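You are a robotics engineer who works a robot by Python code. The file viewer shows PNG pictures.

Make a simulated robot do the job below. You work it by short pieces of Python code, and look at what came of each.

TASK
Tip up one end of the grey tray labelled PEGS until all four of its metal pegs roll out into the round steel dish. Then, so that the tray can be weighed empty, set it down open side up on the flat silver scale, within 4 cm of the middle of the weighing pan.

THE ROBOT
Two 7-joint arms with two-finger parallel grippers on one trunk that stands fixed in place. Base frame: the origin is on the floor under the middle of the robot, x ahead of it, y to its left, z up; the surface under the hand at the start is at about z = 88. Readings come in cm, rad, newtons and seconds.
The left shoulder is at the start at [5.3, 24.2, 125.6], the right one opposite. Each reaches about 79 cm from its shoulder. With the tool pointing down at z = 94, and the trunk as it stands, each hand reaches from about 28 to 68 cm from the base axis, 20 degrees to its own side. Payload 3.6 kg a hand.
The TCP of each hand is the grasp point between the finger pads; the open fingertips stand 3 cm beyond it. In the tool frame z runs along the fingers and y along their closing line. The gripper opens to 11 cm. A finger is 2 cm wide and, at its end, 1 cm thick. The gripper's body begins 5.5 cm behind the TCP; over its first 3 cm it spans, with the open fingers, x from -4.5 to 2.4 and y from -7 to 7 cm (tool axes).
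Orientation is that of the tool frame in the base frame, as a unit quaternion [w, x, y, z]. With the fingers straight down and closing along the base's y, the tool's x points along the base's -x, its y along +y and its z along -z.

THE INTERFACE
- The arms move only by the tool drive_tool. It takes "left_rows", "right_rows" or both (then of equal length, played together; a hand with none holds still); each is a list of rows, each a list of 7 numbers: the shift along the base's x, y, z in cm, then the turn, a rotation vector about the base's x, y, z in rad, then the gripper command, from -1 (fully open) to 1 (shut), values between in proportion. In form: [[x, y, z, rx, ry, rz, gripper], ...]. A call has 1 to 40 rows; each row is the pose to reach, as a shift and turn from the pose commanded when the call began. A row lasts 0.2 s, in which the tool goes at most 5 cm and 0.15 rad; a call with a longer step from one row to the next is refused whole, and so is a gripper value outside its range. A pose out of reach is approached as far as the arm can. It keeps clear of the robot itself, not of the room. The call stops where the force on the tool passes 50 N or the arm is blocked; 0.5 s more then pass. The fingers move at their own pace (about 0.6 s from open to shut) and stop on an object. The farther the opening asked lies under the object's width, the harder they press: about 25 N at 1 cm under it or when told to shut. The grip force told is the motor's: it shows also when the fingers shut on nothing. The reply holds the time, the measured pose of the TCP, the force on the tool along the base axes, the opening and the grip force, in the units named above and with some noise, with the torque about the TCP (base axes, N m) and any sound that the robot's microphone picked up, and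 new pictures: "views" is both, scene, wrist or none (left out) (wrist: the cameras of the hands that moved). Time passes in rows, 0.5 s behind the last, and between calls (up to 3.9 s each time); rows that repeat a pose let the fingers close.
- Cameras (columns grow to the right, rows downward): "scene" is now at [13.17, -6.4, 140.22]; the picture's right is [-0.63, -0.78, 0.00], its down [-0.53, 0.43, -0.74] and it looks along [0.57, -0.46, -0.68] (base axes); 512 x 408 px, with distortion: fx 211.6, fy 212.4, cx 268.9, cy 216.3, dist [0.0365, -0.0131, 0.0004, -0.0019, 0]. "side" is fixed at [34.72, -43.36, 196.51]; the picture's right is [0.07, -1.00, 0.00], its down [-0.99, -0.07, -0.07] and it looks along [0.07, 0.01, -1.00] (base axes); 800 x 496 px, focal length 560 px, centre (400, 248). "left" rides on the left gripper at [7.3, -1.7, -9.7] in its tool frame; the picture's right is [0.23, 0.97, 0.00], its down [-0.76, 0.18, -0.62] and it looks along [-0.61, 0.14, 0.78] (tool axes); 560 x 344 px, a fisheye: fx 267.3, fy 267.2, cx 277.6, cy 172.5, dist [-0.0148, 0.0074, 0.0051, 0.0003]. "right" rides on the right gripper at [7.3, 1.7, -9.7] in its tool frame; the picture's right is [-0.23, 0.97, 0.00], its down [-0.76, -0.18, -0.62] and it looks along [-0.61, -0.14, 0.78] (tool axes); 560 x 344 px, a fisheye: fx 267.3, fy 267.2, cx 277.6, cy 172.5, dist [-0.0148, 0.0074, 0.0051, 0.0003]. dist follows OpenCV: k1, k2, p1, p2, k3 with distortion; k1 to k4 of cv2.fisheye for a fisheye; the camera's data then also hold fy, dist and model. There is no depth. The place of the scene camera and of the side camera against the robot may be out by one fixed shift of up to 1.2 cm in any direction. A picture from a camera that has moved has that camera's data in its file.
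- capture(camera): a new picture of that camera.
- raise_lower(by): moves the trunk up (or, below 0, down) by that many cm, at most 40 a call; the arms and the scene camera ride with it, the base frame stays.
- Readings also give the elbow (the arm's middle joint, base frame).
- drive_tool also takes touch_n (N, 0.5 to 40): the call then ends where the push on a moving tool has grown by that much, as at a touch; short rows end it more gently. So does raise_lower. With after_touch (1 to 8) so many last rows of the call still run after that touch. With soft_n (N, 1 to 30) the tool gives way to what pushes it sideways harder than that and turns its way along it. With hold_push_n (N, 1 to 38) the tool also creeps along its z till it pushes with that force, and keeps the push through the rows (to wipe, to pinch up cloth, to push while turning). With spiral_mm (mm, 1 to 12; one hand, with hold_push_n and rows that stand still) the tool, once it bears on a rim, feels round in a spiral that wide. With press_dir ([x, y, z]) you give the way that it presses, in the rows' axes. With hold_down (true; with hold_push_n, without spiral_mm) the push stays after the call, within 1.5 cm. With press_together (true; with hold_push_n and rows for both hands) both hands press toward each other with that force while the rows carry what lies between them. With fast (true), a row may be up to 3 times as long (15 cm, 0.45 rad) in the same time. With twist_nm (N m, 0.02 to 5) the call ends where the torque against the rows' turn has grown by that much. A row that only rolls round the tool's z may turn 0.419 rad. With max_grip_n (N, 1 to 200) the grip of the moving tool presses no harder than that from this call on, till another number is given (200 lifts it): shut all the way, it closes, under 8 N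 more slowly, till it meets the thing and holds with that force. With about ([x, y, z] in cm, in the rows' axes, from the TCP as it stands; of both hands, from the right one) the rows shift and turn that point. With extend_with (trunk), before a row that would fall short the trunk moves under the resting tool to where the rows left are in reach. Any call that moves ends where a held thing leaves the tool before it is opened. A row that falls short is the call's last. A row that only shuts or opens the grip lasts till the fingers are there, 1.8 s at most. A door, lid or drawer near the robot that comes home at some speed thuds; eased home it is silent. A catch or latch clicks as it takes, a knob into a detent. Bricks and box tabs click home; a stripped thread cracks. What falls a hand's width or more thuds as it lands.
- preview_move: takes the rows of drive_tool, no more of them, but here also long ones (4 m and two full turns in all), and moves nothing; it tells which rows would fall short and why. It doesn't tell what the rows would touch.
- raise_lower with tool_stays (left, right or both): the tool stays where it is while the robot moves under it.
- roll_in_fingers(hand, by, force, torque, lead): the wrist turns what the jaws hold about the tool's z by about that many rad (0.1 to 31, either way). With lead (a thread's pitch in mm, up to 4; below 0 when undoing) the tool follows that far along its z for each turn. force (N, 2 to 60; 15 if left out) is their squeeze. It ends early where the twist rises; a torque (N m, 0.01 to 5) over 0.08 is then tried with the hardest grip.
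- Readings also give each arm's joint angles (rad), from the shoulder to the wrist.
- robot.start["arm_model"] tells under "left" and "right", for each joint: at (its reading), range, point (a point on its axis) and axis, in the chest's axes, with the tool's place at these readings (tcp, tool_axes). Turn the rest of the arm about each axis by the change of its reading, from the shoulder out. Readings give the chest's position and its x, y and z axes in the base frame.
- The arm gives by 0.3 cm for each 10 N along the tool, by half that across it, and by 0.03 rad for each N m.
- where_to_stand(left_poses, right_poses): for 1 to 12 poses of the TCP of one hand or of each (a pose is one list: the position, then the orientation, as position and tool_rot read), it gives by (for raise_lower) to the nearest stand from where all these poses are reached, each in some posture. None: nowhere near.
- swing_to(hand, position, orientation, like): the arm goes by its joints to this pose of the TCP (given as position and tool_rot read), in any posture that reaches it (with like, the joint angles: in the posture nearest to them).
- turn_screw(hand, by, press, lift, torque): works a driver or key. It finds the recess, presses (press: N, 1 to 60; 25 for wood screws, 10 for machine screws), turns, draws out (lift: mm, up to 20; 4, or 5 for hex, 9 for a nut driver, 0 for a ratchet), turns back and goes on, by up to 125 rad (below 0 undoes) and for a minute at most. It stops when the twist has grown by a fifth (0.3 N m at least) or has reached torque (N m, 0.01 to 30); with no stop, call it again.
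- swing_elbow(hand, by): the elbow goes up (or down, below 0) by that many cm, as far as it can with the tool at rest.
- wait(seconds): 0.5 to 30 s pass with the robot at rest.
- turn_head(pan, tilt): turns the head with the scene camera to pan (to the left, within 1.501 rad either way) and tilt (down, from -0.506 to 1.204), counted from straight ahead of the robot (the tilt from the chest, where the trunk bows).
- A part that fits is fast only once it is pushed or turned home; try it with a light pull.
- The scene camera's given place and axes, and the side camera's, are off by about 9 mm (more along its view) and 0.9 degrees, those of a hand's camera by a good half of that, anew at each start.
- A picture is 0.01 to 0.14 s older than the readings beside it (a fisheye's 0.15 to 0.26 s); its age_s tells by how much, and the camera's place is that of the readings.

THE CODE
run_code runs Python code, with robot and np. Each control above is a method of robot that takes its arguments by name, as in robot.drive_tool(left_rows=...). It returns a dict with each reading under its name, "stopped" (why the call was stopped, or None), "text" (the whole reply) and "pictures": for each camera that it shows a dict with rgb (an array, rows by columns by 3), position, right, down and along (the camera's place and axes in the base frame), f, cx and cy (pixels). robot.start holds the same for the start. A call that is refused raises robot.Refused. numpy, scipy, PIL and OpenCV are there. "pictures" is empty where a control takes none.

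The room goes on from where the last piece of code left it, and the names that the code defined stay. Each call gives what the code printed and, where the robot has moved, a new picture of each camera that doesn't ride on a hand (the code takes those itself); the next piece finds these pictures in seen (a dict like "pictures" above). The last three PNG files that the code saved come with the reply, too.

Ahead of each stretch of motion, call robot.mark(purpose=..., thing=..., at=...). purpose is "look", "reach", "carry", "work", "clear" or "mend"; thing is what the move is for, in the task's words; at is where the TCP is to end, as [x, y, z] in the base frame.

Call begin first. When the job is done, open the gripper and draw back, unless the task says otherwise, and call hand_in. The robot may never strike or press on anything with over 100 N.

Request:
begin()

```text
The code runs in /workdir/runs/start0.
clock: 0.0
left_position: [46.83, -2.8, 131.15]
left_tool_rot: [0.001, -0.001, 1.0, -0.001]
left_wrist_force: [-1.0, 0.7, 0.1]
left_moment: [-0.03, -0.04, 0.03]
left_finger_gap: 10.98
left_gripper_force: 0.0
left_joint angles: [2.093, -0.028, -1.374, 1.023, 2.861, -2.517, 2.149]
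left_elbow: [33.43, 20.6, 138.96]
right_position: [30.91, -41.08, 124.02]
right_tool_rot: [0.0, 0.0, 1.0, 0.0]
right_wrist_force: [0.3, 0.4, -0.1]
right_moment: [0.0, 0.01, 0.0]
right_finger_gap: 10.97
right_gripper_force: 0.0
right_joint angles: [0.319, 2.431, -0.188, 2.093, 2.822, -1.532, 0.66]
right_elbow: [2.95, -44.96, 148.83]
trunk travel left (down, up): [-37.1, 39.2]
chest position: [3.36, 0.07, 125.76]
chest axes: [[0.9958, 0.0, -0.0914], [0.0, 1.0, 0.0002], [0.0914, -0.0002, 0.9958]]
head pan, tilt: [-0.679, 0.744]
at 0 s; pictures: scene, side
```

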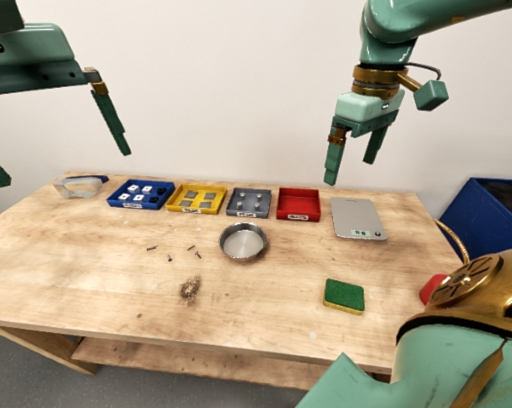

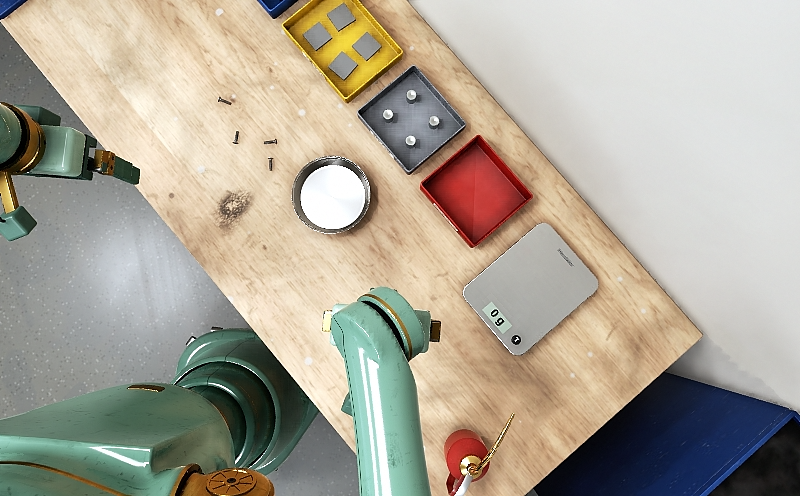

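```python
from PIL import Image
import cv2
print(robot.start.keys())
P=robot.start['pictures']
for k,v in P.items():
    print(k,{a:b for a,b in v.items() if a!='rgb'})
print(robot.start['arm_model'])
def crop(p,box,s,name):
    im=Image.fromarray(np.array(p['rgb']).astype(np.uint8)).crop(box)
    im=im.resize((im.width*s,im.height*s),Image.BICUBIC); im.save(name)
crop(P['side'],(340,50,490,190),7,'a.png')
crop(P['scene'],(200,170,400,280),6,'b.png')
r=robot.capture(camera='right')
print(r.keys())
Image.fromarray(r['pictures']['right']['rgb']).save('c.png')
```

```text
dict_keys(['stopped', 'text', 'clock', 'left_position', 'left_tool_rot', 'left_wrist_force', 'left_moment', 'left_finger_gap', 'left_gripper_force', 'left_joint angles', 'left_elbow', 'right_position', 'right_tool_rot', 'right_wrist_force', 'right_moment', 'right_finger_gap', 'right_gripper_force', 'right_joint angles', 'right_elbow', 'trunk travel left (down, up)', 'chest position', 'chest axes', 'head pan, tilt', 'pictures', 'arm_model'])
scene {'position': array([ 13.17,  -6.4 , 140.22]), 'right': array([-6.280e-01, -7.782e-01,  1.000e-04]), 'down': array([-0.5275,  0.4256, -0.7353]), 'along': array([ 0.5722, -0.4618, -0.6778]), 'f': 211.6, 'cx': 268.9, 'cy': 216.3, 'fy': 212.4, 'dist': array([ 0.0365, -0.0131,  0.0004, -0.0019,  0.    ]), 'model': 'radial', 'age_s': 0.038}
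right {'position': array([ 23.62, -39.17, 133.48]), 'right': array([0.2276, 0.9737, 0.001 ]), 'down': array([ 0.7615, -0.1786,  0.623 ]), 'along': array([ 0.6069, -0.1411, -0.7821]), 'f': 267.3, 'cx': 277.6, 'cy': 172.5, 'fy': 267.2, 'dist': array([-0.0148,  0.0074,  0.0051,  0.0003]), 'model': 'fisheye', 'age_s': 0.18}
left {'position': array([ 39.57,  -4.55, 140.85]), 'right': array([-2.269e-01,  9.739e-01, -5.000e-04]), 'down': array([0.7609, 0.1776, 0.6241]), 'along': array([ 0.6079,  0.1412, -0.7814]), 'f': 267.3, 'cx': 277.6, 'cy': 172.5, 'fy': 267.2, 'dist': array([-0.0148,  0.0074,  0.0051,  0.0003]), 'model': 'fisheye', 'age_s': 0.214}
side {'position': array([ 34.72, -43.36, 196.51]), 'right': array([ 0.0713, -0.9975,  0.    ]), 'down': array([-0.9947, -0.0711, -0.0745]), 'along': array([ 0.0743,  0.0053, -0.9972]), 'f': 560.1, 'cx': 400.0, 'cy': 248.0, 'age_s': 0.025}
{'left': {'at': [2.09213, -0.0281, -1.3734, 1.02329, 2.8599, -2.51676, 2.14798], 'range': [[-1.15192, 2.96706], [-0.40143, 2.56563], [-2.56563, 2.56563], [0.03491, 2.51327], [-2.86234, 2.86234], [-2.86234, 2.86234], [-3.00197, 3.00197]], 'point': [[1.95, 17.39, 0.02], [1.95, 24.2, 0.02], [10.06, 23.93, 4.68], [28.63, 20.46, 16.02], [34.17, 14.03, 20.64], [40.97, -2.64, 28.34], [41.48, -2.65, 22.86]], 'axis': [[0.0, -1.0, 0.0002], [-0.4984, 0.0002, 0.8669], [-0.8666, 0.0281, -0.4982], [0.484, -0.1962, -0.8528], [-0.3473, 0.8515, -0.3929], [-0.7696, 0.472, 0.4301], [-0.0928, 0.0012, 0.9957]], 'slides': [False, False, False, False, False, False, False], 'tcp': [42.74, -2.67, 9.42], 'tool_axes': [[-0.9957, -0.0015, -0.0928], [-0.0014, 1.0, -0.0013], [0.0928, -0.0012, -0.9957]]}, 'right': {'at': [0.31974, 2.43107, -0.18884, 2.093, 2.82307, -1.53222, 0.66008], 'range': [[-1.15192, 2.96706], [-0.40143,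 2.56563], [-2.56563, 2.56563], [0.03491, 2.51327], [-2.86234, 2.86234], [-2.86234, 2.86234], [-3.00197, 3.00197]], 'point': [[1.95, -17.34, 0.03], [1.95, -24.15, 0.03], [-0.29, -30.25, 6.76], [-2.67, -44.91, 23.04], [7.0, -44.9, 23.37], [25.8, -40.95, 19.62], [26.31, -40.95, 14.14]], 'axis': [[0.0, -1.0, 0.0002], [-0.9492, 0.0, -0.3147], [-0.2386, -0.6521, 0.7196], [-0.0234, 0.7446, 0.6671], [0.9604, 0.202, -0.1917], [0.5749, -0.6839, -0.4492], [0.0918, -0.0001, -0.9958]], 'slides': [False, False, False, False, False, False, False], 'tcp': [27.55, -40.95, 0.7], 'tool_axes': [[-0.9958, -0.0003, -0.0918], [-0.0003, 1.0, -0.0001], [0.0918, -0.0001, -0.9958]]}}
dict_keys(['stopped', 'text', 'taken', 'pictures'])
at 0 s; pictures: a.png, b.png, c.png
```

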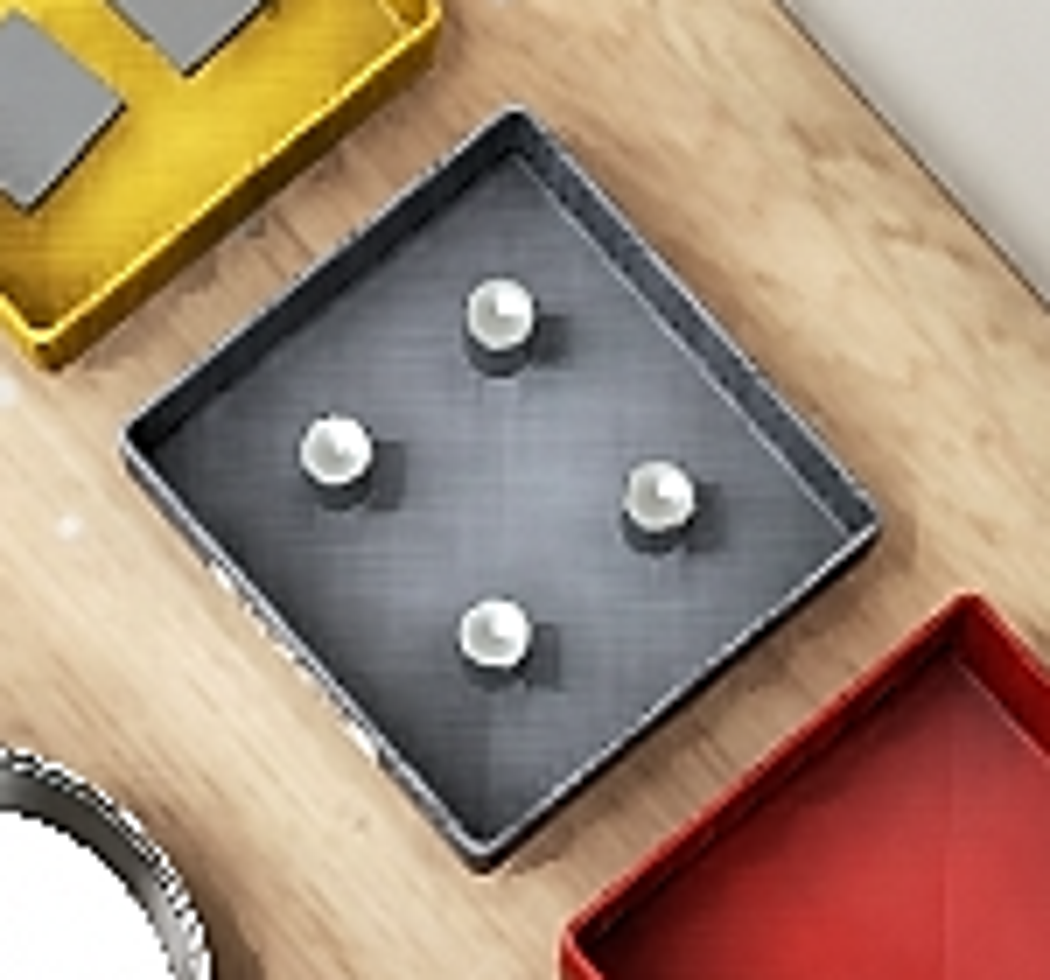

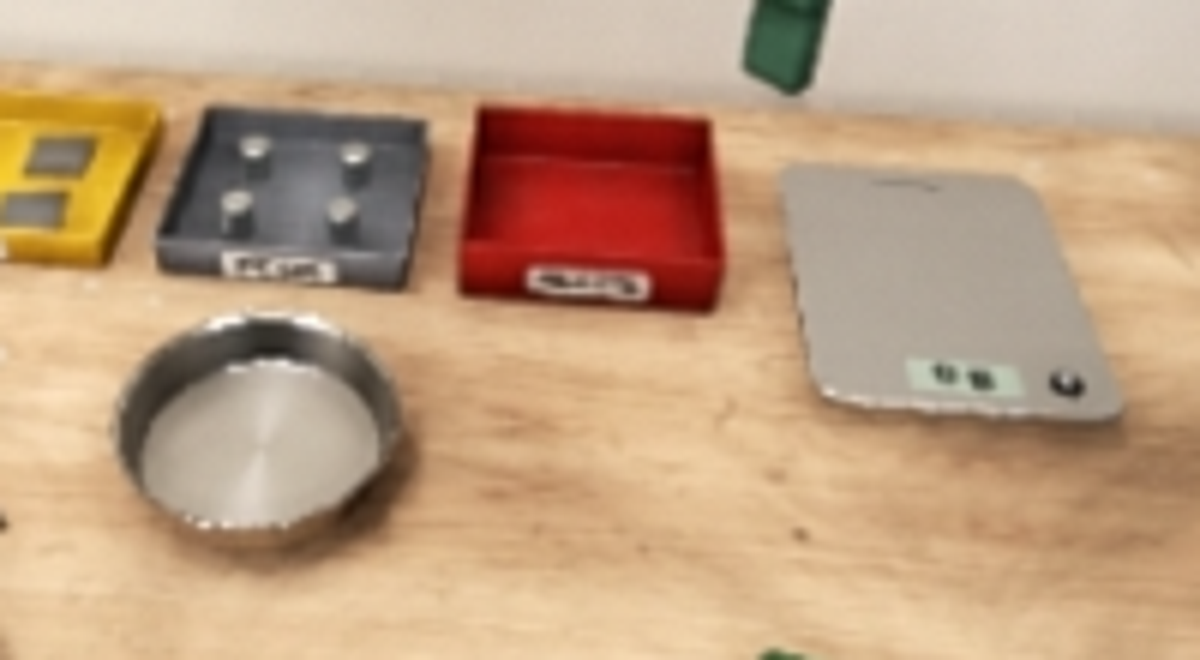

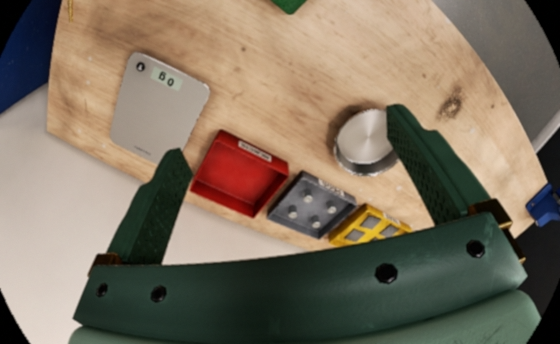

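```python
def ray(p,u,v):
    f=p['f'];fy=p.get('fy',f)
    K=np.array([[f,0,p['cx']],[0,fy,p['cy']],[0,0,1.]])
    pt=np.array([[[u,v]]],float)
    m=p.get('model')
    if m=='fisheye': x,y=cv2.fisheye.undistortPoints(pt,K,np.array(p['dist'],float))[0,0]
    elif m=='radial': x,y=cv2.undistortPoints(pt,K,np.array(p['dist'],float))[0,0]
    else: x,y=(u-p['cx'])/f,(v-p['cy'])/fy
    d=x*np.array(p['right'])+y*np.array(p['down'])+np.array(p['along'])
    return np.array(p['position'],float),d/np.linalg.norm(d)
def onz(p,u,v,z):
    o,d=ray(p,u,v); return o+d*(z-o[2])/d[2]
def proj(p,X):
    X=np.atleast_2d(X).astype(float)-p['position']
    c=np.stack([X@p['right'],X@p['down'],X@p['along']],1)
    f=p['f'];fy=p.get('fy',f)
    K=np.array([[f,0,p['cx']],[0,fy,p['cy']],[0,0,1.]])
    m=p.get('model')
    if m=='fisheye': return cv2.fisheye.projectPoints(c[None],np.zeros(3),np.zeros(3),K,np.array(p['dist'],float))[0][0]
    return cv2.projectPoints(c,np.zeros(3),np.zeros(3),K,np.array(p['dist'],float) if m else None)[0][:,0]
def tri(obs):
    A=np.zeros((3,3));b=np.zeros(3);rs=[]
    for p,u,v in obs:
        o,d=ray(p,u,v);M=np.eye(3)-np.outer(d,d);A+=M;b+=M@o;rs.append((o,M))
    X=np.linalg.solve(A,b)
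    return X.round(2),[round(float(np.linalg.norm(M@(X-o))),2) for o,M in rs]
def un(x,y,box,s): return (box[0]+(x+.5)/s-.5,box[1]+(y+.5)/s-.5)
R0=r['pictures']['right']
L0=robot.capture(camera='left')['pictures']['left']
crop(R0,(250,90,430,250),6,'a.png')
Image.fromarray(L0['rgb']).resize((1120,688),Image.BICUBIC).save('b.png')
crop(P['side'],(280,130,620,370),4,'c.png')
sb=(340,50);cb=(200,170)
for n,a,b in [('NL',(123,440),(157,240)),('NR',(482,857),(407,258)),('FR',(880,520),(430,119)),('FL',(515,105),(207,106))]:
    print(n,tri([(P['side'],*un(*a,sb,7)),(P['scene'],*un(*b,cb,6))]), onz(P['side'],*un(*a,sb,7),91).round(2))
for n,a,b in [('p',(336,450),(236,199)),('p',(495,633),(343,208)),('p',(660,495),(356,151)),('p',(500,313),(254,145))]:
    print(n,tri([(P['side'],*un(*a,sb,7)),(P['scene'],*un(*b,cb,6))]))
```

```text
NL (array([ 69.34, -31.92,  88.38]), [0.66, 0.66]) [ 68.08 -32.71  91.  ]
NR (array([ 58.25, -42.91,  88.42]), [0.66, 0.66]) [ 57.2  -43.37  91.  ]
FR (array([ 68.72, -53.39,  88.24]), [0.71, 0.71]) [ 67.33 -53.6   91.  ]
FL (array([ 79.99, -42.24,  88.08]), [0.71, 0.71]) [ 78.29 -42.8   91.  ]
p (array([ 69.52, -37.91,  88.47]), [0.72, 0.72])
p (array([ 64.65, -42.8 ,  88.32]), [0.68, 0.68])
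p (array([ 68.97, -47.14,  88.27]), [0.72, 0.72])
p (array([ 73.91, -42.22,  88.2 ]), [0.75, 0.75])
at 0 s; pictures: a.png, b.png, c.png
```

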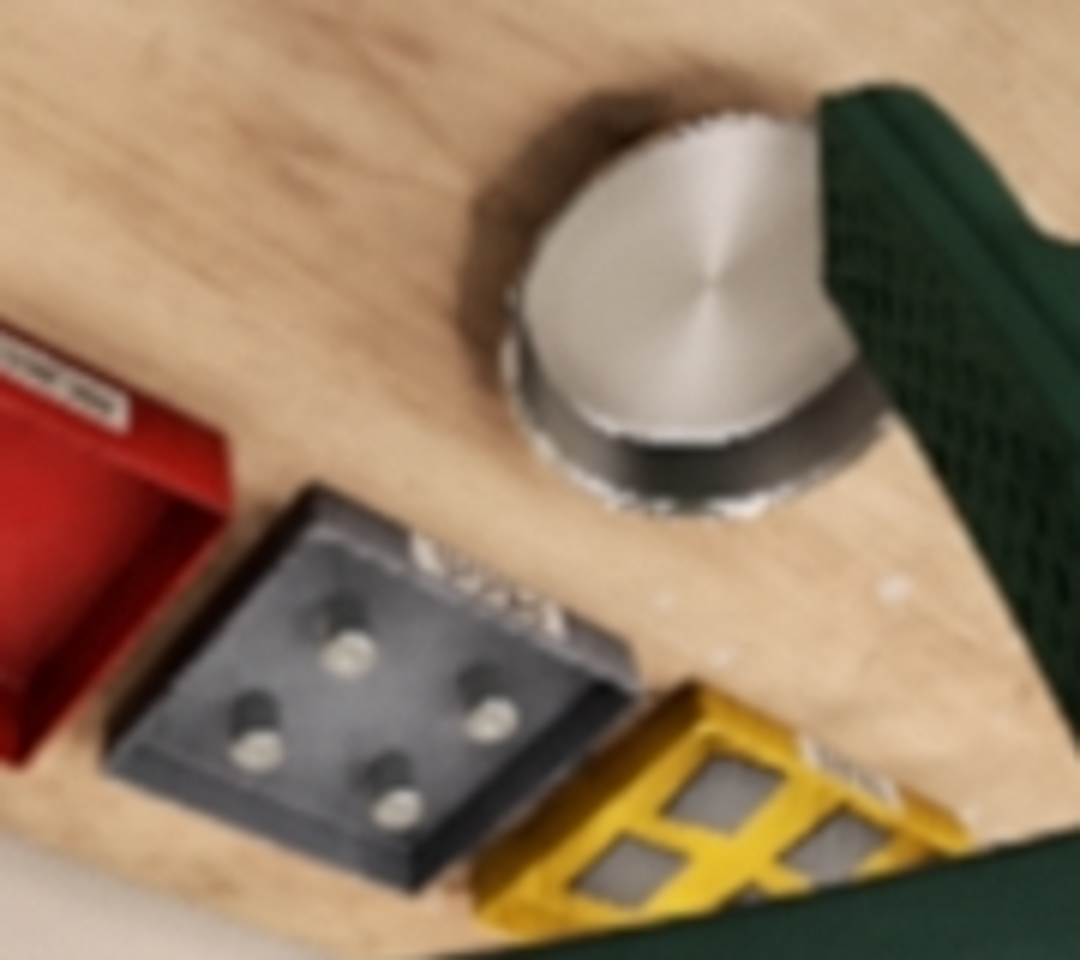

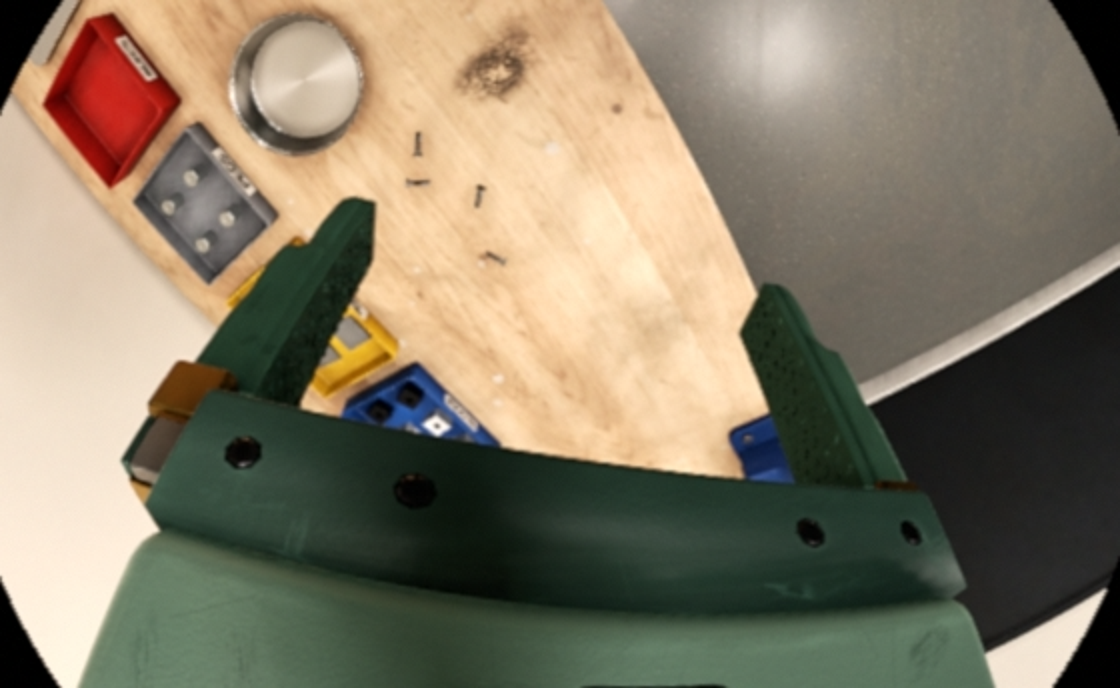

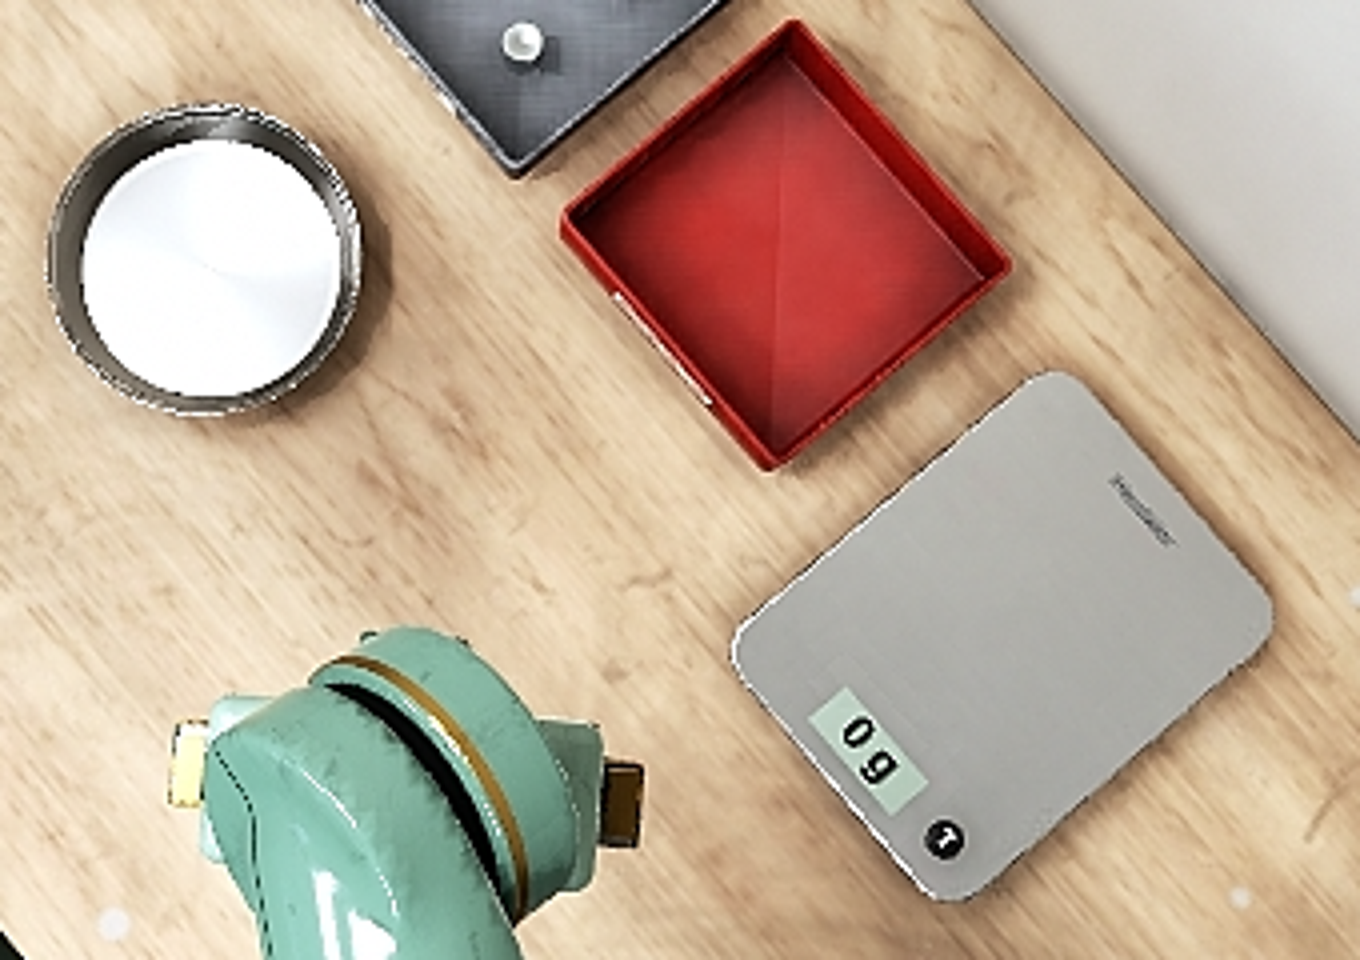

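```python
def avg(cam,n=6):
    ps=[robot.capture(camera=cam)['pictures'][cam] for i in range(n)]
    p=dict(ps[-1]); p['rgb']=np.mean([q['rgb'].astype(float) for q in ps],0).round().astype(np.uint8)
    for k in ['position','right','down','along']: p[k]=np.mean([q[k] for q in ps],0)
    return p
R0=avg('right');L0=avg('left');S0=avg('scene');T0=avg('side')
crop(L0,(0,0,280,160),5,'a.png')
crop(R0,(90,30,370,250),5,'b.png')
crop(S0,(130,170,400,330),5,'c.png')
```

```text
at 0 s; pictures: a.png, b.png, c.png
```

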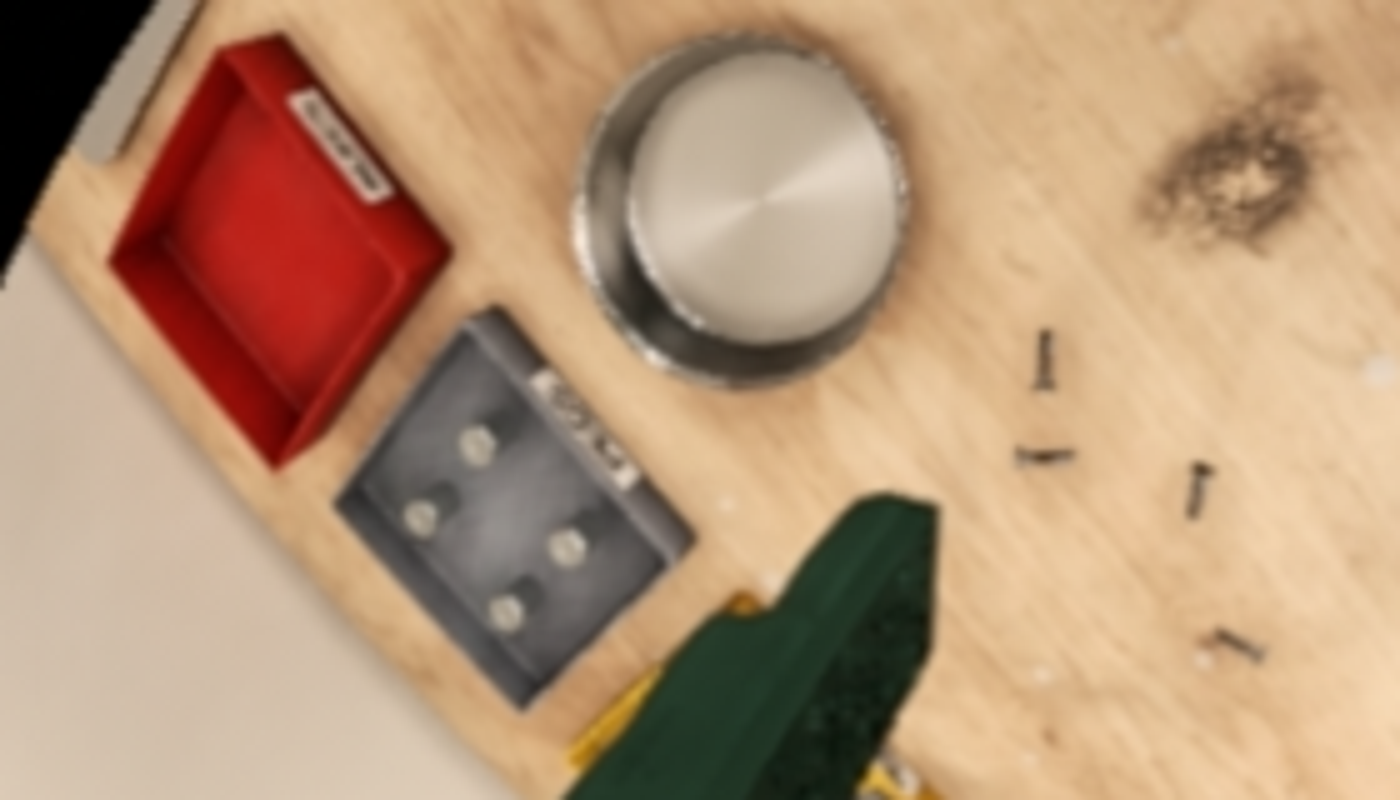

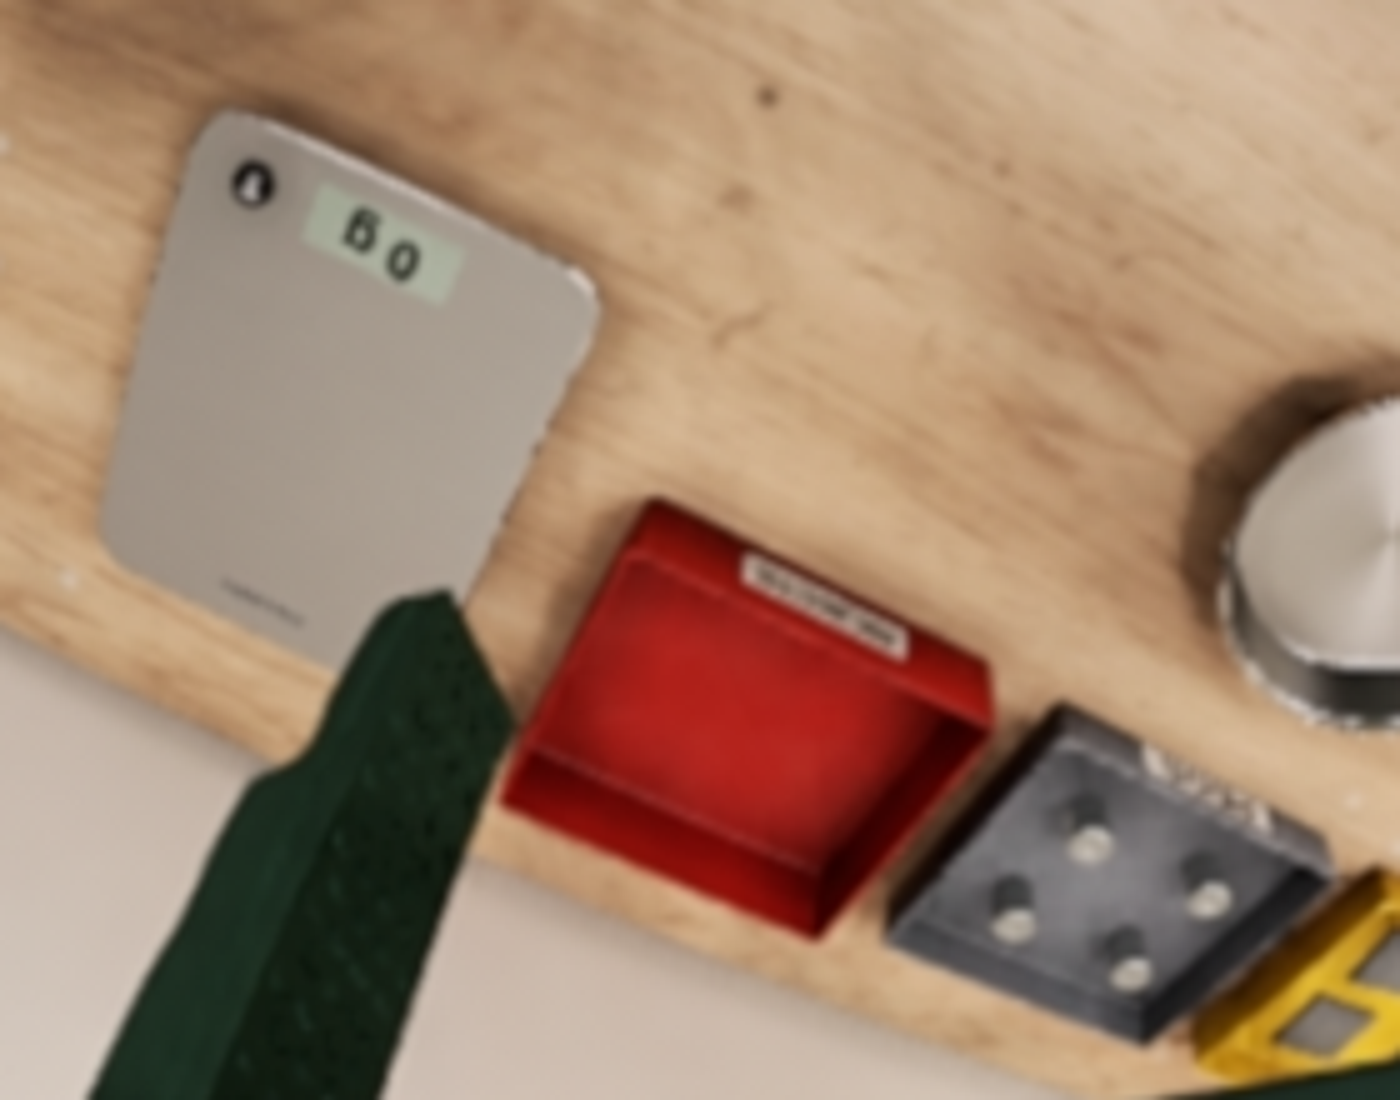

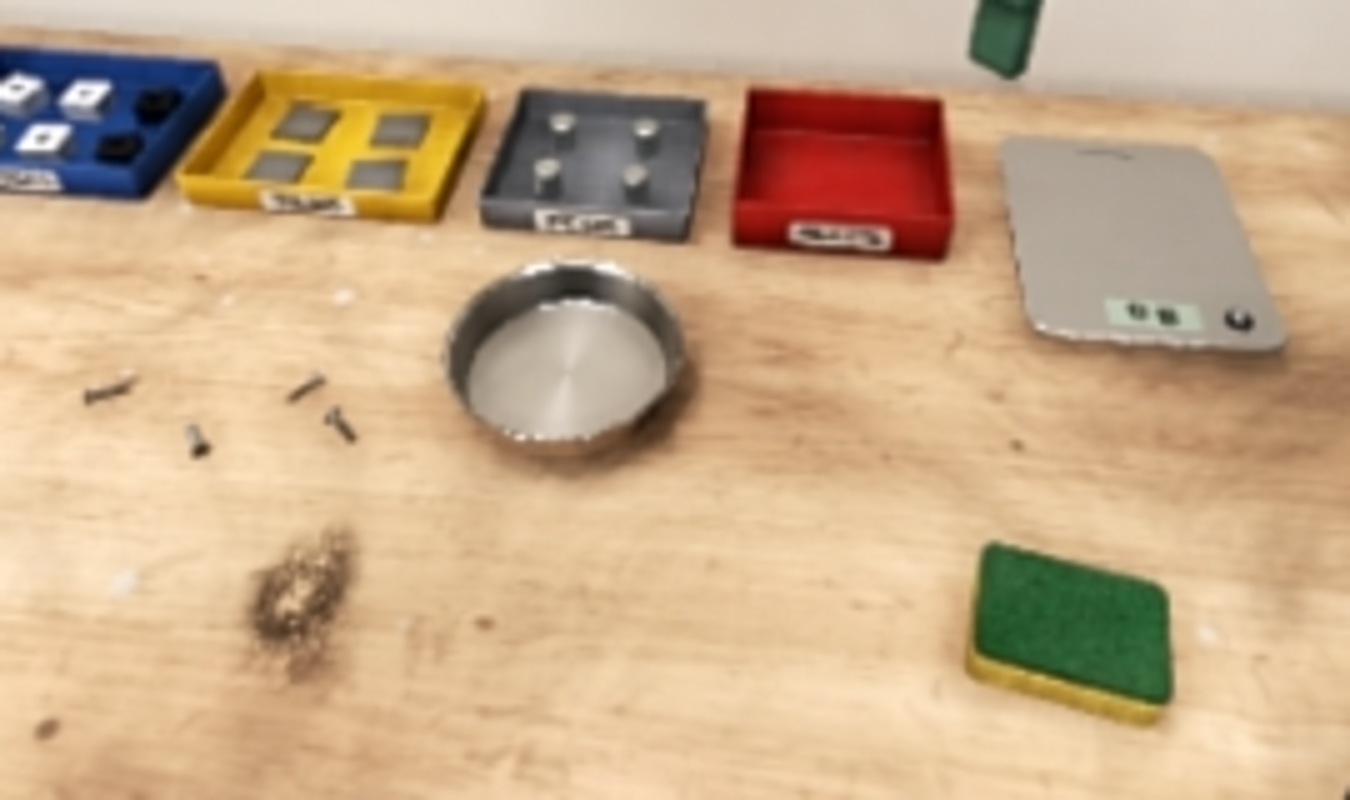

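```python
from scipy.optimize import least_squares
from scipy.spatial.transform import Rotation as Rot
uL=lambda x,y:un(x,y,(0,0),5); uR=lambda x,y:un(x,y,(90,30),5); uR2=lambda x,y:un(x,y,(250,90),6)
uS=lambda x,y:un(x,y,(130,170),5); uT=lambda x,y:un(x,y,(340,50),7); uT2=lambda x,y:un(x,y,(280,130),4)
obs={
'pNL':dict(T=uT(336,450),S=uS(547,168),L=uL(567,547),R=uR(1208,898)),
'pNR':dict(T=uT(495,633),S=uS(636,174),L=uL(478,446),R=uR(1089,845)),
'pFR':dict(T=uT(660,495),S=uS(646,127),L=uL(421,517),R=uR(1012,924)),
'pFL':dict(T=uT(500,313),S=uS(562,122),L=uL(506,612),R=uR(1130,972)),
'NL':dict(T=uT(123,440),S=uS(481,199),L=uL(671,565),R=uR(1332,876)),
'NR':dict(T=uT(482,857),S=uS(690,214),L=uL(463,323),R=uR(1055,738)),
'FR':dict(T=uT(880,520),S=uS(708,100),L=uL(333,503),R=uR(886,941)),
'FL':dict(T=uT(515,105),S=uS(522,89),L=uL(523,712),R=uR(1145,1046)),
'NRb':dict(S=uS(686,241),L=uL(499,305),R=uR(1061,700)),
'NLb':dict(S=uS(483,226),L=uL(696,540),R=uR(1322,835)),
'dish':dict(T=uT2(211,268),S=uS(568,373),L=uL(762,201),R=uR2(712,285)),
'tare':dict(T=uT2(944,839),S=uS(1239,319),R=uR(253,184)),
'zero':dict(T=uT2(858,733),S=uS(1137,311),R=uR(403,261)),
'rFL':dict(T=uT2(794,18),S=uS(748,87),L=uL(276,471),R=uR(817,941)),
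'rFR':dict(T=uT2(1013,265),S=uS(943,97),L=uL(108,261),R=uR(500,803)),
'rNL':dict(T=uT2(559,216),S=uS(732,200),L=uL(408,274),R=uR(992,722)),
'spot':dict(S=uS(1017,444),R=uR(767,96)),
'w1':dict(T=uT(68,526),S=uS(425,238),L=uL(726,503),R=uR2(664,602)),
'w2':dict(T=(274,112.5),S=uS(344,297),R=uR2(893,588)),
'w3':dict(T=(202,169),S=uS(123,581),L=uL(1380,372)),
's1':dict(T=(270.5,164),S=uS(340,424),L=uL(1045,360)),
's2':dict(T=(270,141.5),S=uS(307,387),L=uL(1045,457)),
's3':dict(T=(236.5,137),S=uS(197,441),L=uL(1198,490)),
's4':dict(T=(224.5,100.5),S=uS(108,391),L=uL(1238,644)),
}
cams=dict(T=T0,S=S0,L=L0,R=R0)
def adj(p,d):
    q=dict(p);Rm=Rot.from_rotvec(d[3:]).as_matrix()
    q['position']=p['position']+d[:3]
    for k in ['right','down','along']:q[k]=Rm@p[k]
    return q
names=list(obs);ck=list(cams)
X0=np.array([tri([(cams[c],*uv) for c,uv in obs[n].items()])[0] for n in names])
sig=dict(T=(.8,.009),S=(.8,.009),L=(.3,.006),R=(.3,.006))
def res(x):
    D=x[:24].reshape(4,6);X=x[24:].reshape(-1,3);out=[]
    for i,c in enumerate(ck):
        q=adj(cams[c],D[i]);idx=[j for j,n in enumerate(names) if c in obs[n]]
        out+=list(((proj(q,X[idx])-np.array([obs[names[j]][c] for j in idx]))/.5).ravel())
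        out+=list(D[i,:3]/sig[c][0])+list(D[i,3:]/sig[c][1])
    z=X[[names.index(n) for n in ['spot','w1','w2','w3','NRb','NLb']],2]
    out+=list((z-z.mean())/.1)
    return np.array(out)
s=least_squares(res,np.r_[np.zeros(24),X0.ravel()],loss='soft_l1')
D=s.x[:24].reshape(4,6);X=s.x[24:].reshape(-1,3)
np.set_printoptions(suppress=True,precision=3,linewidth=150)
print(D,np.sqrt(np.mean(s.fun**2)))
for n,x,x0 in zip(names,X,X0):print(n,x.round(2),x0)
C={c:adj(cams[c],D[i]) for i,c in enumerate(ck)}
PT=dict(zip(names,X))
```

```text
[[ 0.639  0.379  0.163  0.006 -0.     0.009]
 [-0.468 -0.303  1.37  -0.004 -0.004  0.002]
 [-0.009 -0.102  0.17  -0.003 -0.002 -0.002]
 [-0.005  0.092 -0.594  0.     0.007 -0.003]] 4.054968141901681
pNL [ 68.86 -37.24  91.01] [ 69.23 -37.47  90.05]
pNR [ 64.11 -42.02  91.04] [ 64.49 -42.35  89.96]
pFR [ 68.32 -46.25  90.99] [ 68.76 -46.63  89.9 ]
pFL [ 73.05 -41.44  91.02] [ 73.46 -41.72  90.04]
NL [ 68.7  -31.39  91.21] [ 69.06 -31.55  90.3 ]
NR [ 57.89 -42.3   91.08] [ 58.29 -42.64  89.91]
FR [ 68.08 -52.28  91.02] [ 68.54 -52.77  89.91]
FL [ 78.97 -41.39  91.05] [ 79.42 -41.67  90.09]
NRb [ 58.04 -42.03  88.46] [ 58.52 -41.95  87.54]
NLb [ 68.89 -31.31  88.45] [ 69.27 -31.04  87.79]
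dish [ 52.21 -27.81  89.56] [ 52.4  -27.89  88.6 ]
tare [ 27.81 -64.8   90.1 ] [ 27.84 -66.18  87.63]
zero [ 32.48 -60.46  89.95] [ 32.69 -61.65  87.49]
rFL [ 65.85 -54.76  92.46] [ 66.32 -55.3   91.31]
rFR [ 54.91 -65.78  92.4 ] [ 55.3  -66.61  91.11]
rNL [ 55.52 -44.46  92.34] [ 55.86 -44.82  91.34]
spot [ 31.04 -46.69  88.44] [ 31.97 -47.53  84.96]
w1 [ 66.93 -29.73  88.48] [ 67.64 -29.09  88.04]
w2 [ 68.61 -19.88  88.46] [ 67.28 -18.66  89.72]
w3 [55.84 -1.56 88.44] [56.37 -1.39 85.99]
s1 [ 57.82 -15.08  88.87] [ 58.34 -15.22  86.54]
s2 [ 62.25 -14.59  88.69] [ 62.91 -14.77  86.18]
s3 [62.68 -7.84 88.42] [63.38 -7.83 85.9 ]
s4 [69.67 -4.87 88.77] [70.56 -4.8  86.22]
at 0 s; pictures: none, as the robot has not moved
```

```python
del obs['w2']['T']
s=least_squares(res,np.r_[np.zeros(24),X0.ravel()],loss='soft_l1')
D=s.x[:24].reshape(4,6);X=s.x[24:].reshape(-1,3)
print(D,np.sqrt(np.mean(s.fun**2)))
for n,x,x0 in zip(names,X,X0):print(n,x.round(2))
C={c:adj(cams[c],D[i]) for i,c in enumerate(ck)}
PT=dict(zip(names,X))
rim=dict(T=[uT2(46,265),uT2(205,102),uT2(364,255),uT2(205,415),uT2(93,147),uT2(317,147),uT2(93,370)],
 S=[uS(443,355),uS(570,259),uS(686,352),uS(560,444)],
 L=[uL(572,225),uL(745,30),uL(911,200),uL(740,391)],
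 R=[uR2(501,350),uR2(690,519),uR2(740,112)])
def rr(x):
    return [np.linalg.norm(onz(C[c],*uv,x[2])[:2]-x[:2])-x[3] for c in rim for uv in rim[c]]
f=least_squares(rr,[52,-28,92,7]);print('rim',f.x,f.fun)
for uv in [(83,268),(211,140),(340,268),(211,397)]: print(np.linalg.norm(onz(C['T'],*uT2(*uv),89.5)-PT['dish']))
# scale edges
e={'l':[(760,615),(1020,385)],'f':[(1095,397),(1255,575)],'r':[(1250,655),(985,882)],'n':[(905,872),(750,692)]}
E={k:[onz(C['T'],*uT2(*uv),PT['tare'][2]) for uv in v] for k,v in e.items()}
def inter(a,b):
    t=np.linalg.solve(np.c_[(a[1]-a[0])[:2],-(b[1]-b[0])[:2]],(b[0]-a[0])[:2]);return a[0]+t[0]*(a[1]-a[0])
SC=np.array([inter(E[a],E[b]) for a,b in ['ln','nr','rf','fl']]);print(SC,SC.mean(0),np.linalg.norm(SC-np.roll(SC,1,0),axis=1))
for n,uv in [('wall1',(408,0)),('corner',(702,337)),('front1',(2,22)),('front2',(350,445)),('side',(530,490))]: print(n,onz(C['T'],*uv,88.4))
print('oil',onz(C['T'],465,450,92), 'sponge',onz(C['S'],*uS(1075,620),91))
crop(T0,(280,140,390,250),8,'a.png')
crop(T0,(380,300,620,496),4,'b.png')
```

```text
[[ 0.58   0.235  0.194  0.007 -0.001  0.01 ]
 [-0.493 -0.322  1.34  -0.003 -0.005  0.002]
 [-0.013 -0.107  0.17  -0.003 -0.001 -0.002]
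 [ 0.006  0.12  -0.635 -0.001  0.007 -0.003]] 1.6201449570480047
pNL [ 68.88 -37.25  90.99]
pNR [ 64.12 -42.04  91.01]
pFR [ 68.33 -46.27  90.96]
pFL [ 73.06 -41.45  91.  ]
NL [ 68.71 -31.41  91.18]
NR [ 57.9  -42.32  91.06]
FR [ 68.1 -52.3  91. ]
FL [ 78.99 -41.4   91.02]
NRb [ 58.06 -42.06  88.42]
NLb [ 68.92 -31.34  88.41]
dish [ 52.21 -27.82  89.54]
tare [ 27.82 -64.85  90.04]
zero [ 32.49 -60.5   89.9 ]
rFL [ 65.86 -54.78  92.44]
rFR [ 54.92 -65.81  92.38]
rNL [ 55.53 -44.48  92.32]
spot [ 31.06 -46.71  88.4 ]
w1 [ 66.94 -29.74  88.44]
w2 [ 68.66 -20.07  88.41]
w3 [55.84 -1.56 88.4 ]
s1 [ 57.81 -15.08  88.88]
s2 [ 62.23 -14.59  88.71]
s3 [62.66 -7.84 88.45]
s4 [69.65 -4.86 88.81]
rim [ 52.243 -27.921  92.204   7.503] [-0.012 -0.031  0.021 -0.061  0.031 -0.024 -0.07  -0.124  0.022  0.118  0.129  0.067 -0.062  0.12  -0.047 -0.142  0.098 -0.032]
6.140408417262549
6.281269629044807
6.3013101951724115
6.273203599094208
[[ 35.666 -53.548  90.036]
 [ 24.205 -65.082  90.036]
 [ 39.551 -80.656  90.036]
 [ 51.251 -68.668  90.036]] [ 37.668 -66.989  90.036] [21.714 16.261 21.864 16.751]
wall1 [ 93.284 -39.28   88.4  ]
corner [  31.065 -100.568   88.4  ]
front1 [82.409 41.741 88.4  ]
front2 [  5.438 -35.315  88.4  ]
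side [  0.021 -69.692  88.4  ]
oil [  7.279 -56.566  92.   ] sponge [ 21.512 -38.316  91.   ]
at 0 s; pictures: a.png, b.png
```

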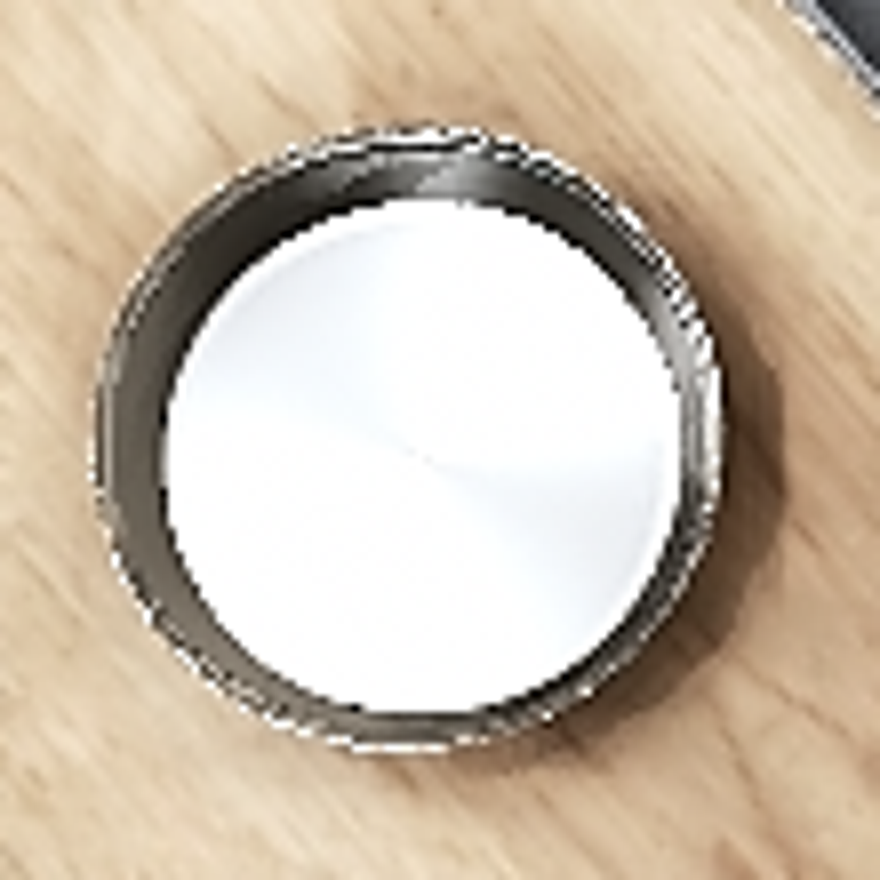

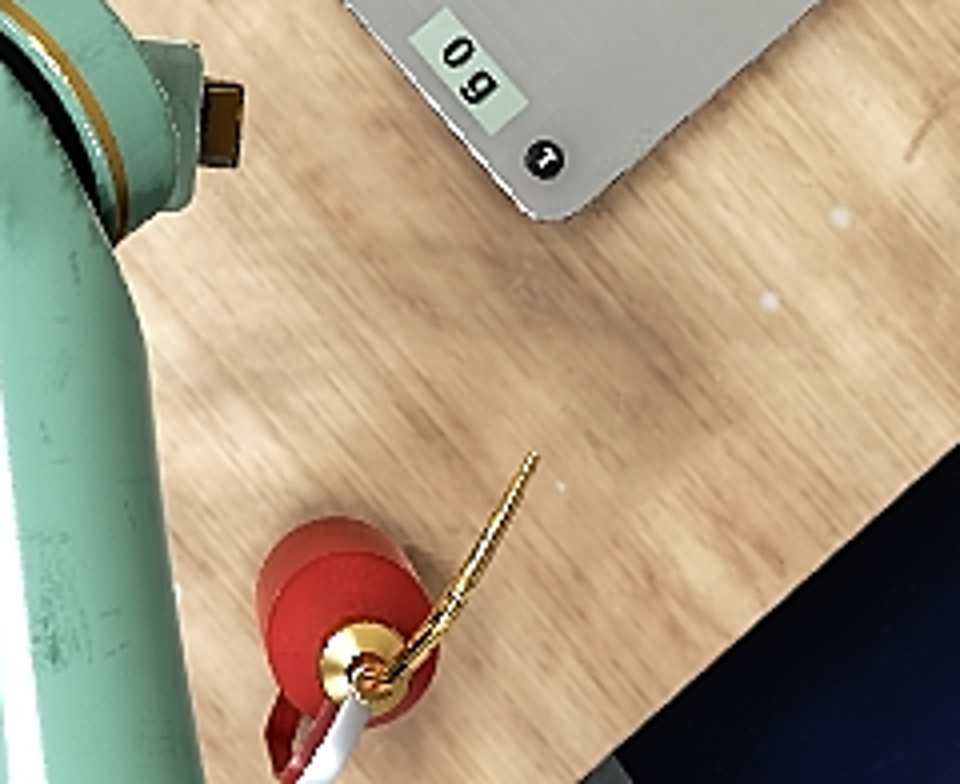

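```python
AM=robot.start['arm_model']['right']
CH=np.array(robot.start['chest position']);CA=np.array(robot.start['chest axes']).T
def fk(q,CH=CH,CA=CA):
    Rm=np.eye(3);t=np.zeros(3);pts=[]
    for i in range(7):
        p=np.array(AM['point'][i]);a=np.array(AM['axis'][i]);a=a/np.linalg.norm(a)
        pts.append(CH+CA@(Rm@p+t))
        Ri=Rot.from_rotvec(a*(q[i]-AM['at'][i])).as_matrix()
        t=t+Rm@(p-Ri@p);Rm=Rm@Ri
    return CH+CA@(Rm@np.array(AM['tcp'])+t),CA@Rm@np.array(AM['tool_axes']).T,np.array(pts)
q0=np.array(robot.start['right_joint angles']);print(fk(q0))
Z=np.array([0,0,1.])
cor=np.array([PT[k] for k in ['NL','NR','FR','FL']]);TC=cor.mean(0)
vv=(cor[2]+cor[3]-cor[0]-cor[1])/2;uu=(cor[1]+cor[2]-cor[0]-cor[3])/2
print(TC,np.linalg.norm(uu),np.linalg.norm(vv),np.degrees(np.arctan2(vv[1],vv[0])),np.degrees(np.arctan2(uu[1],uu[0])))
hd=np.radians(-44.6);V=np.array([np.cos(hd),np.sin(hd),0]);U=np.cross(V,Z)
def q2R(q):return Rot.from_quat([q[1],q[2],q[3],q[0]])
def R2q(R):
    q=R.as_quat();return [q[3],q[0],q[1],q[2]]
def graspR(al,top=False):
    z=V*np.cos(al)-Z*np.sin(al);y=U if top else -U
    return Rot.from_matrix(np.c_[np.cross(y,z),y,z])
def rows_from(p0,R0_,poses,g):
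    return [list(map(float,[*(p-p0),*(R*R0_.inv()).as_rotvec(),(g[i] if hasattr(g,'__len__') else g)])) for i,(p,R) in enumerate(poses)]
DISH=np.array([52.2,-27.9,92.2])
def plan(side,al,phi,yaw0,yaw1,top=False,thmax=140):
    Rg=graspR(al,top);G=TC+side*7.55*U-1.5*V;G[2]=91.85
    lip=TC-side*7.7*U+7.15*V
    d=-side*U*np.cos(phi)+V*np.sin(phi);ax=np.cross(Z,d)
    ps=[(G-Rg.apply([0,0,4])+3*Z,Rg),(G,Rg),(G+7*Z,Rg)]
    for th in np.linspace(0,thmax,8):
        Y=Rot.from_rotvec(Z*np.radians(yaw0+(yaw1-yaw0)*th/thmax))
        M=Y*Rot.from_rotvec(ax*np.radians(th))
        L=DISH+Z*(1+3*max(0,np.cos(np.radians(th))))
        ps.append((L+M.apply(G-lip),M*Rg))
    ps+=ps[-2:2:-2]
    E_=G+(np.array([37.67,-67,0])+1.8*V-TC*[1,1,0])+1.6*Z
    ps+=[(E_+6*Z,Rg),(E_,Rg)]
    return ps
p0=np.array(robot.start['right_position']);Rs=q2R(robot.start['right_tool_rot'])
for side,y0,y1 in [(-1,0,0),(-1,20,-20),(1,45,90),(1,30,120)]:
    ps=plan(side,np.radians(45),np.radians(45),y0,y1)
    try:
        pv=robot.preview_move(right_rows=rows_from(p0,Rs,ps,-1));print(side,y0,y1,pv['text'])
    except Exception as ex: print(ex)
print(pv.keys())
crop(S0,(300,40,470,200),6,'a.png');crop(T0,(0,90,160,250),6,'b.png')
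```

```text
(array([ 30.876, -40.881, 123.927]), array([[-1.   , -0.001,  0.001],
       [-0.001,  1.   , -0.001],
       [-0.001, -0.001, -1.   ]]), array([[  5.305, -17.27 , 125.608],
       [  5.305, -24.08 , 125.607],
       [  3.694, -30.182, 132.513],
       [  2.825, -44.844, 148.94 ],
       [ 12.484, -44.828, 148.383],
       [ 30.859, -40.866, 142.928],
       [ 30.867, -40.871, 137.424]]))
[ 68.424 -41.857  91.065] 15.38516943360309 14.306027383460558 -44.281616126807656 -134.86600689032
-1 0 0 right hand would fall short: row 1, 2, 3, 4, 5, 6, 9, 10, 11, 12, 13, 15, 16 (row 1: joint 1, 2 at its end (1 is at the shoulder); short by 9.6 cm and 0.209 rad; another posture of the arm reaches the last pose; with extend_with the robot looks for a place from which the rows are in reach)
-1 20 -20 right hand would fall short: row 1, 2, 3, 4, 5, 6, 9, 10, 11, 12, 13, 15, 16 (row 1: joint 1, 2 at its end (1 is at the shoulder); short by 9.6 cm and 0.209 rad; another posture of the arm reaches the last pose; with extend_with the robot looks for a place from which the rows are in reach)
1 45 90 right hand would fall short: row 2, 3, 8, 9, 10, 11, 12, 13 (row 2: joint 1, 2 at its end (1 is at the shoulder); short by 5.8 cm and 0.0 rad; another posture of the arm reaches the last pose; with extend_with the robot looks for a place from which the rows are in reach)
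1 30 120 right hand would fall short: row 2, 3, 9, 10, 11, 12, 13 (row 2: joint 1, 2 at its end (1 is at the shoulder); short by 5.8 cm and 0.0 rad; another posture of the arm reaches the last pose; with extend_with the robot looks for a place from which the rows are in reach)
dict_keys(['stopped', 'text', 'right hand would fall short', 'pictures'])
at 0 s; pictures: scene, side, a.png, b.png
```

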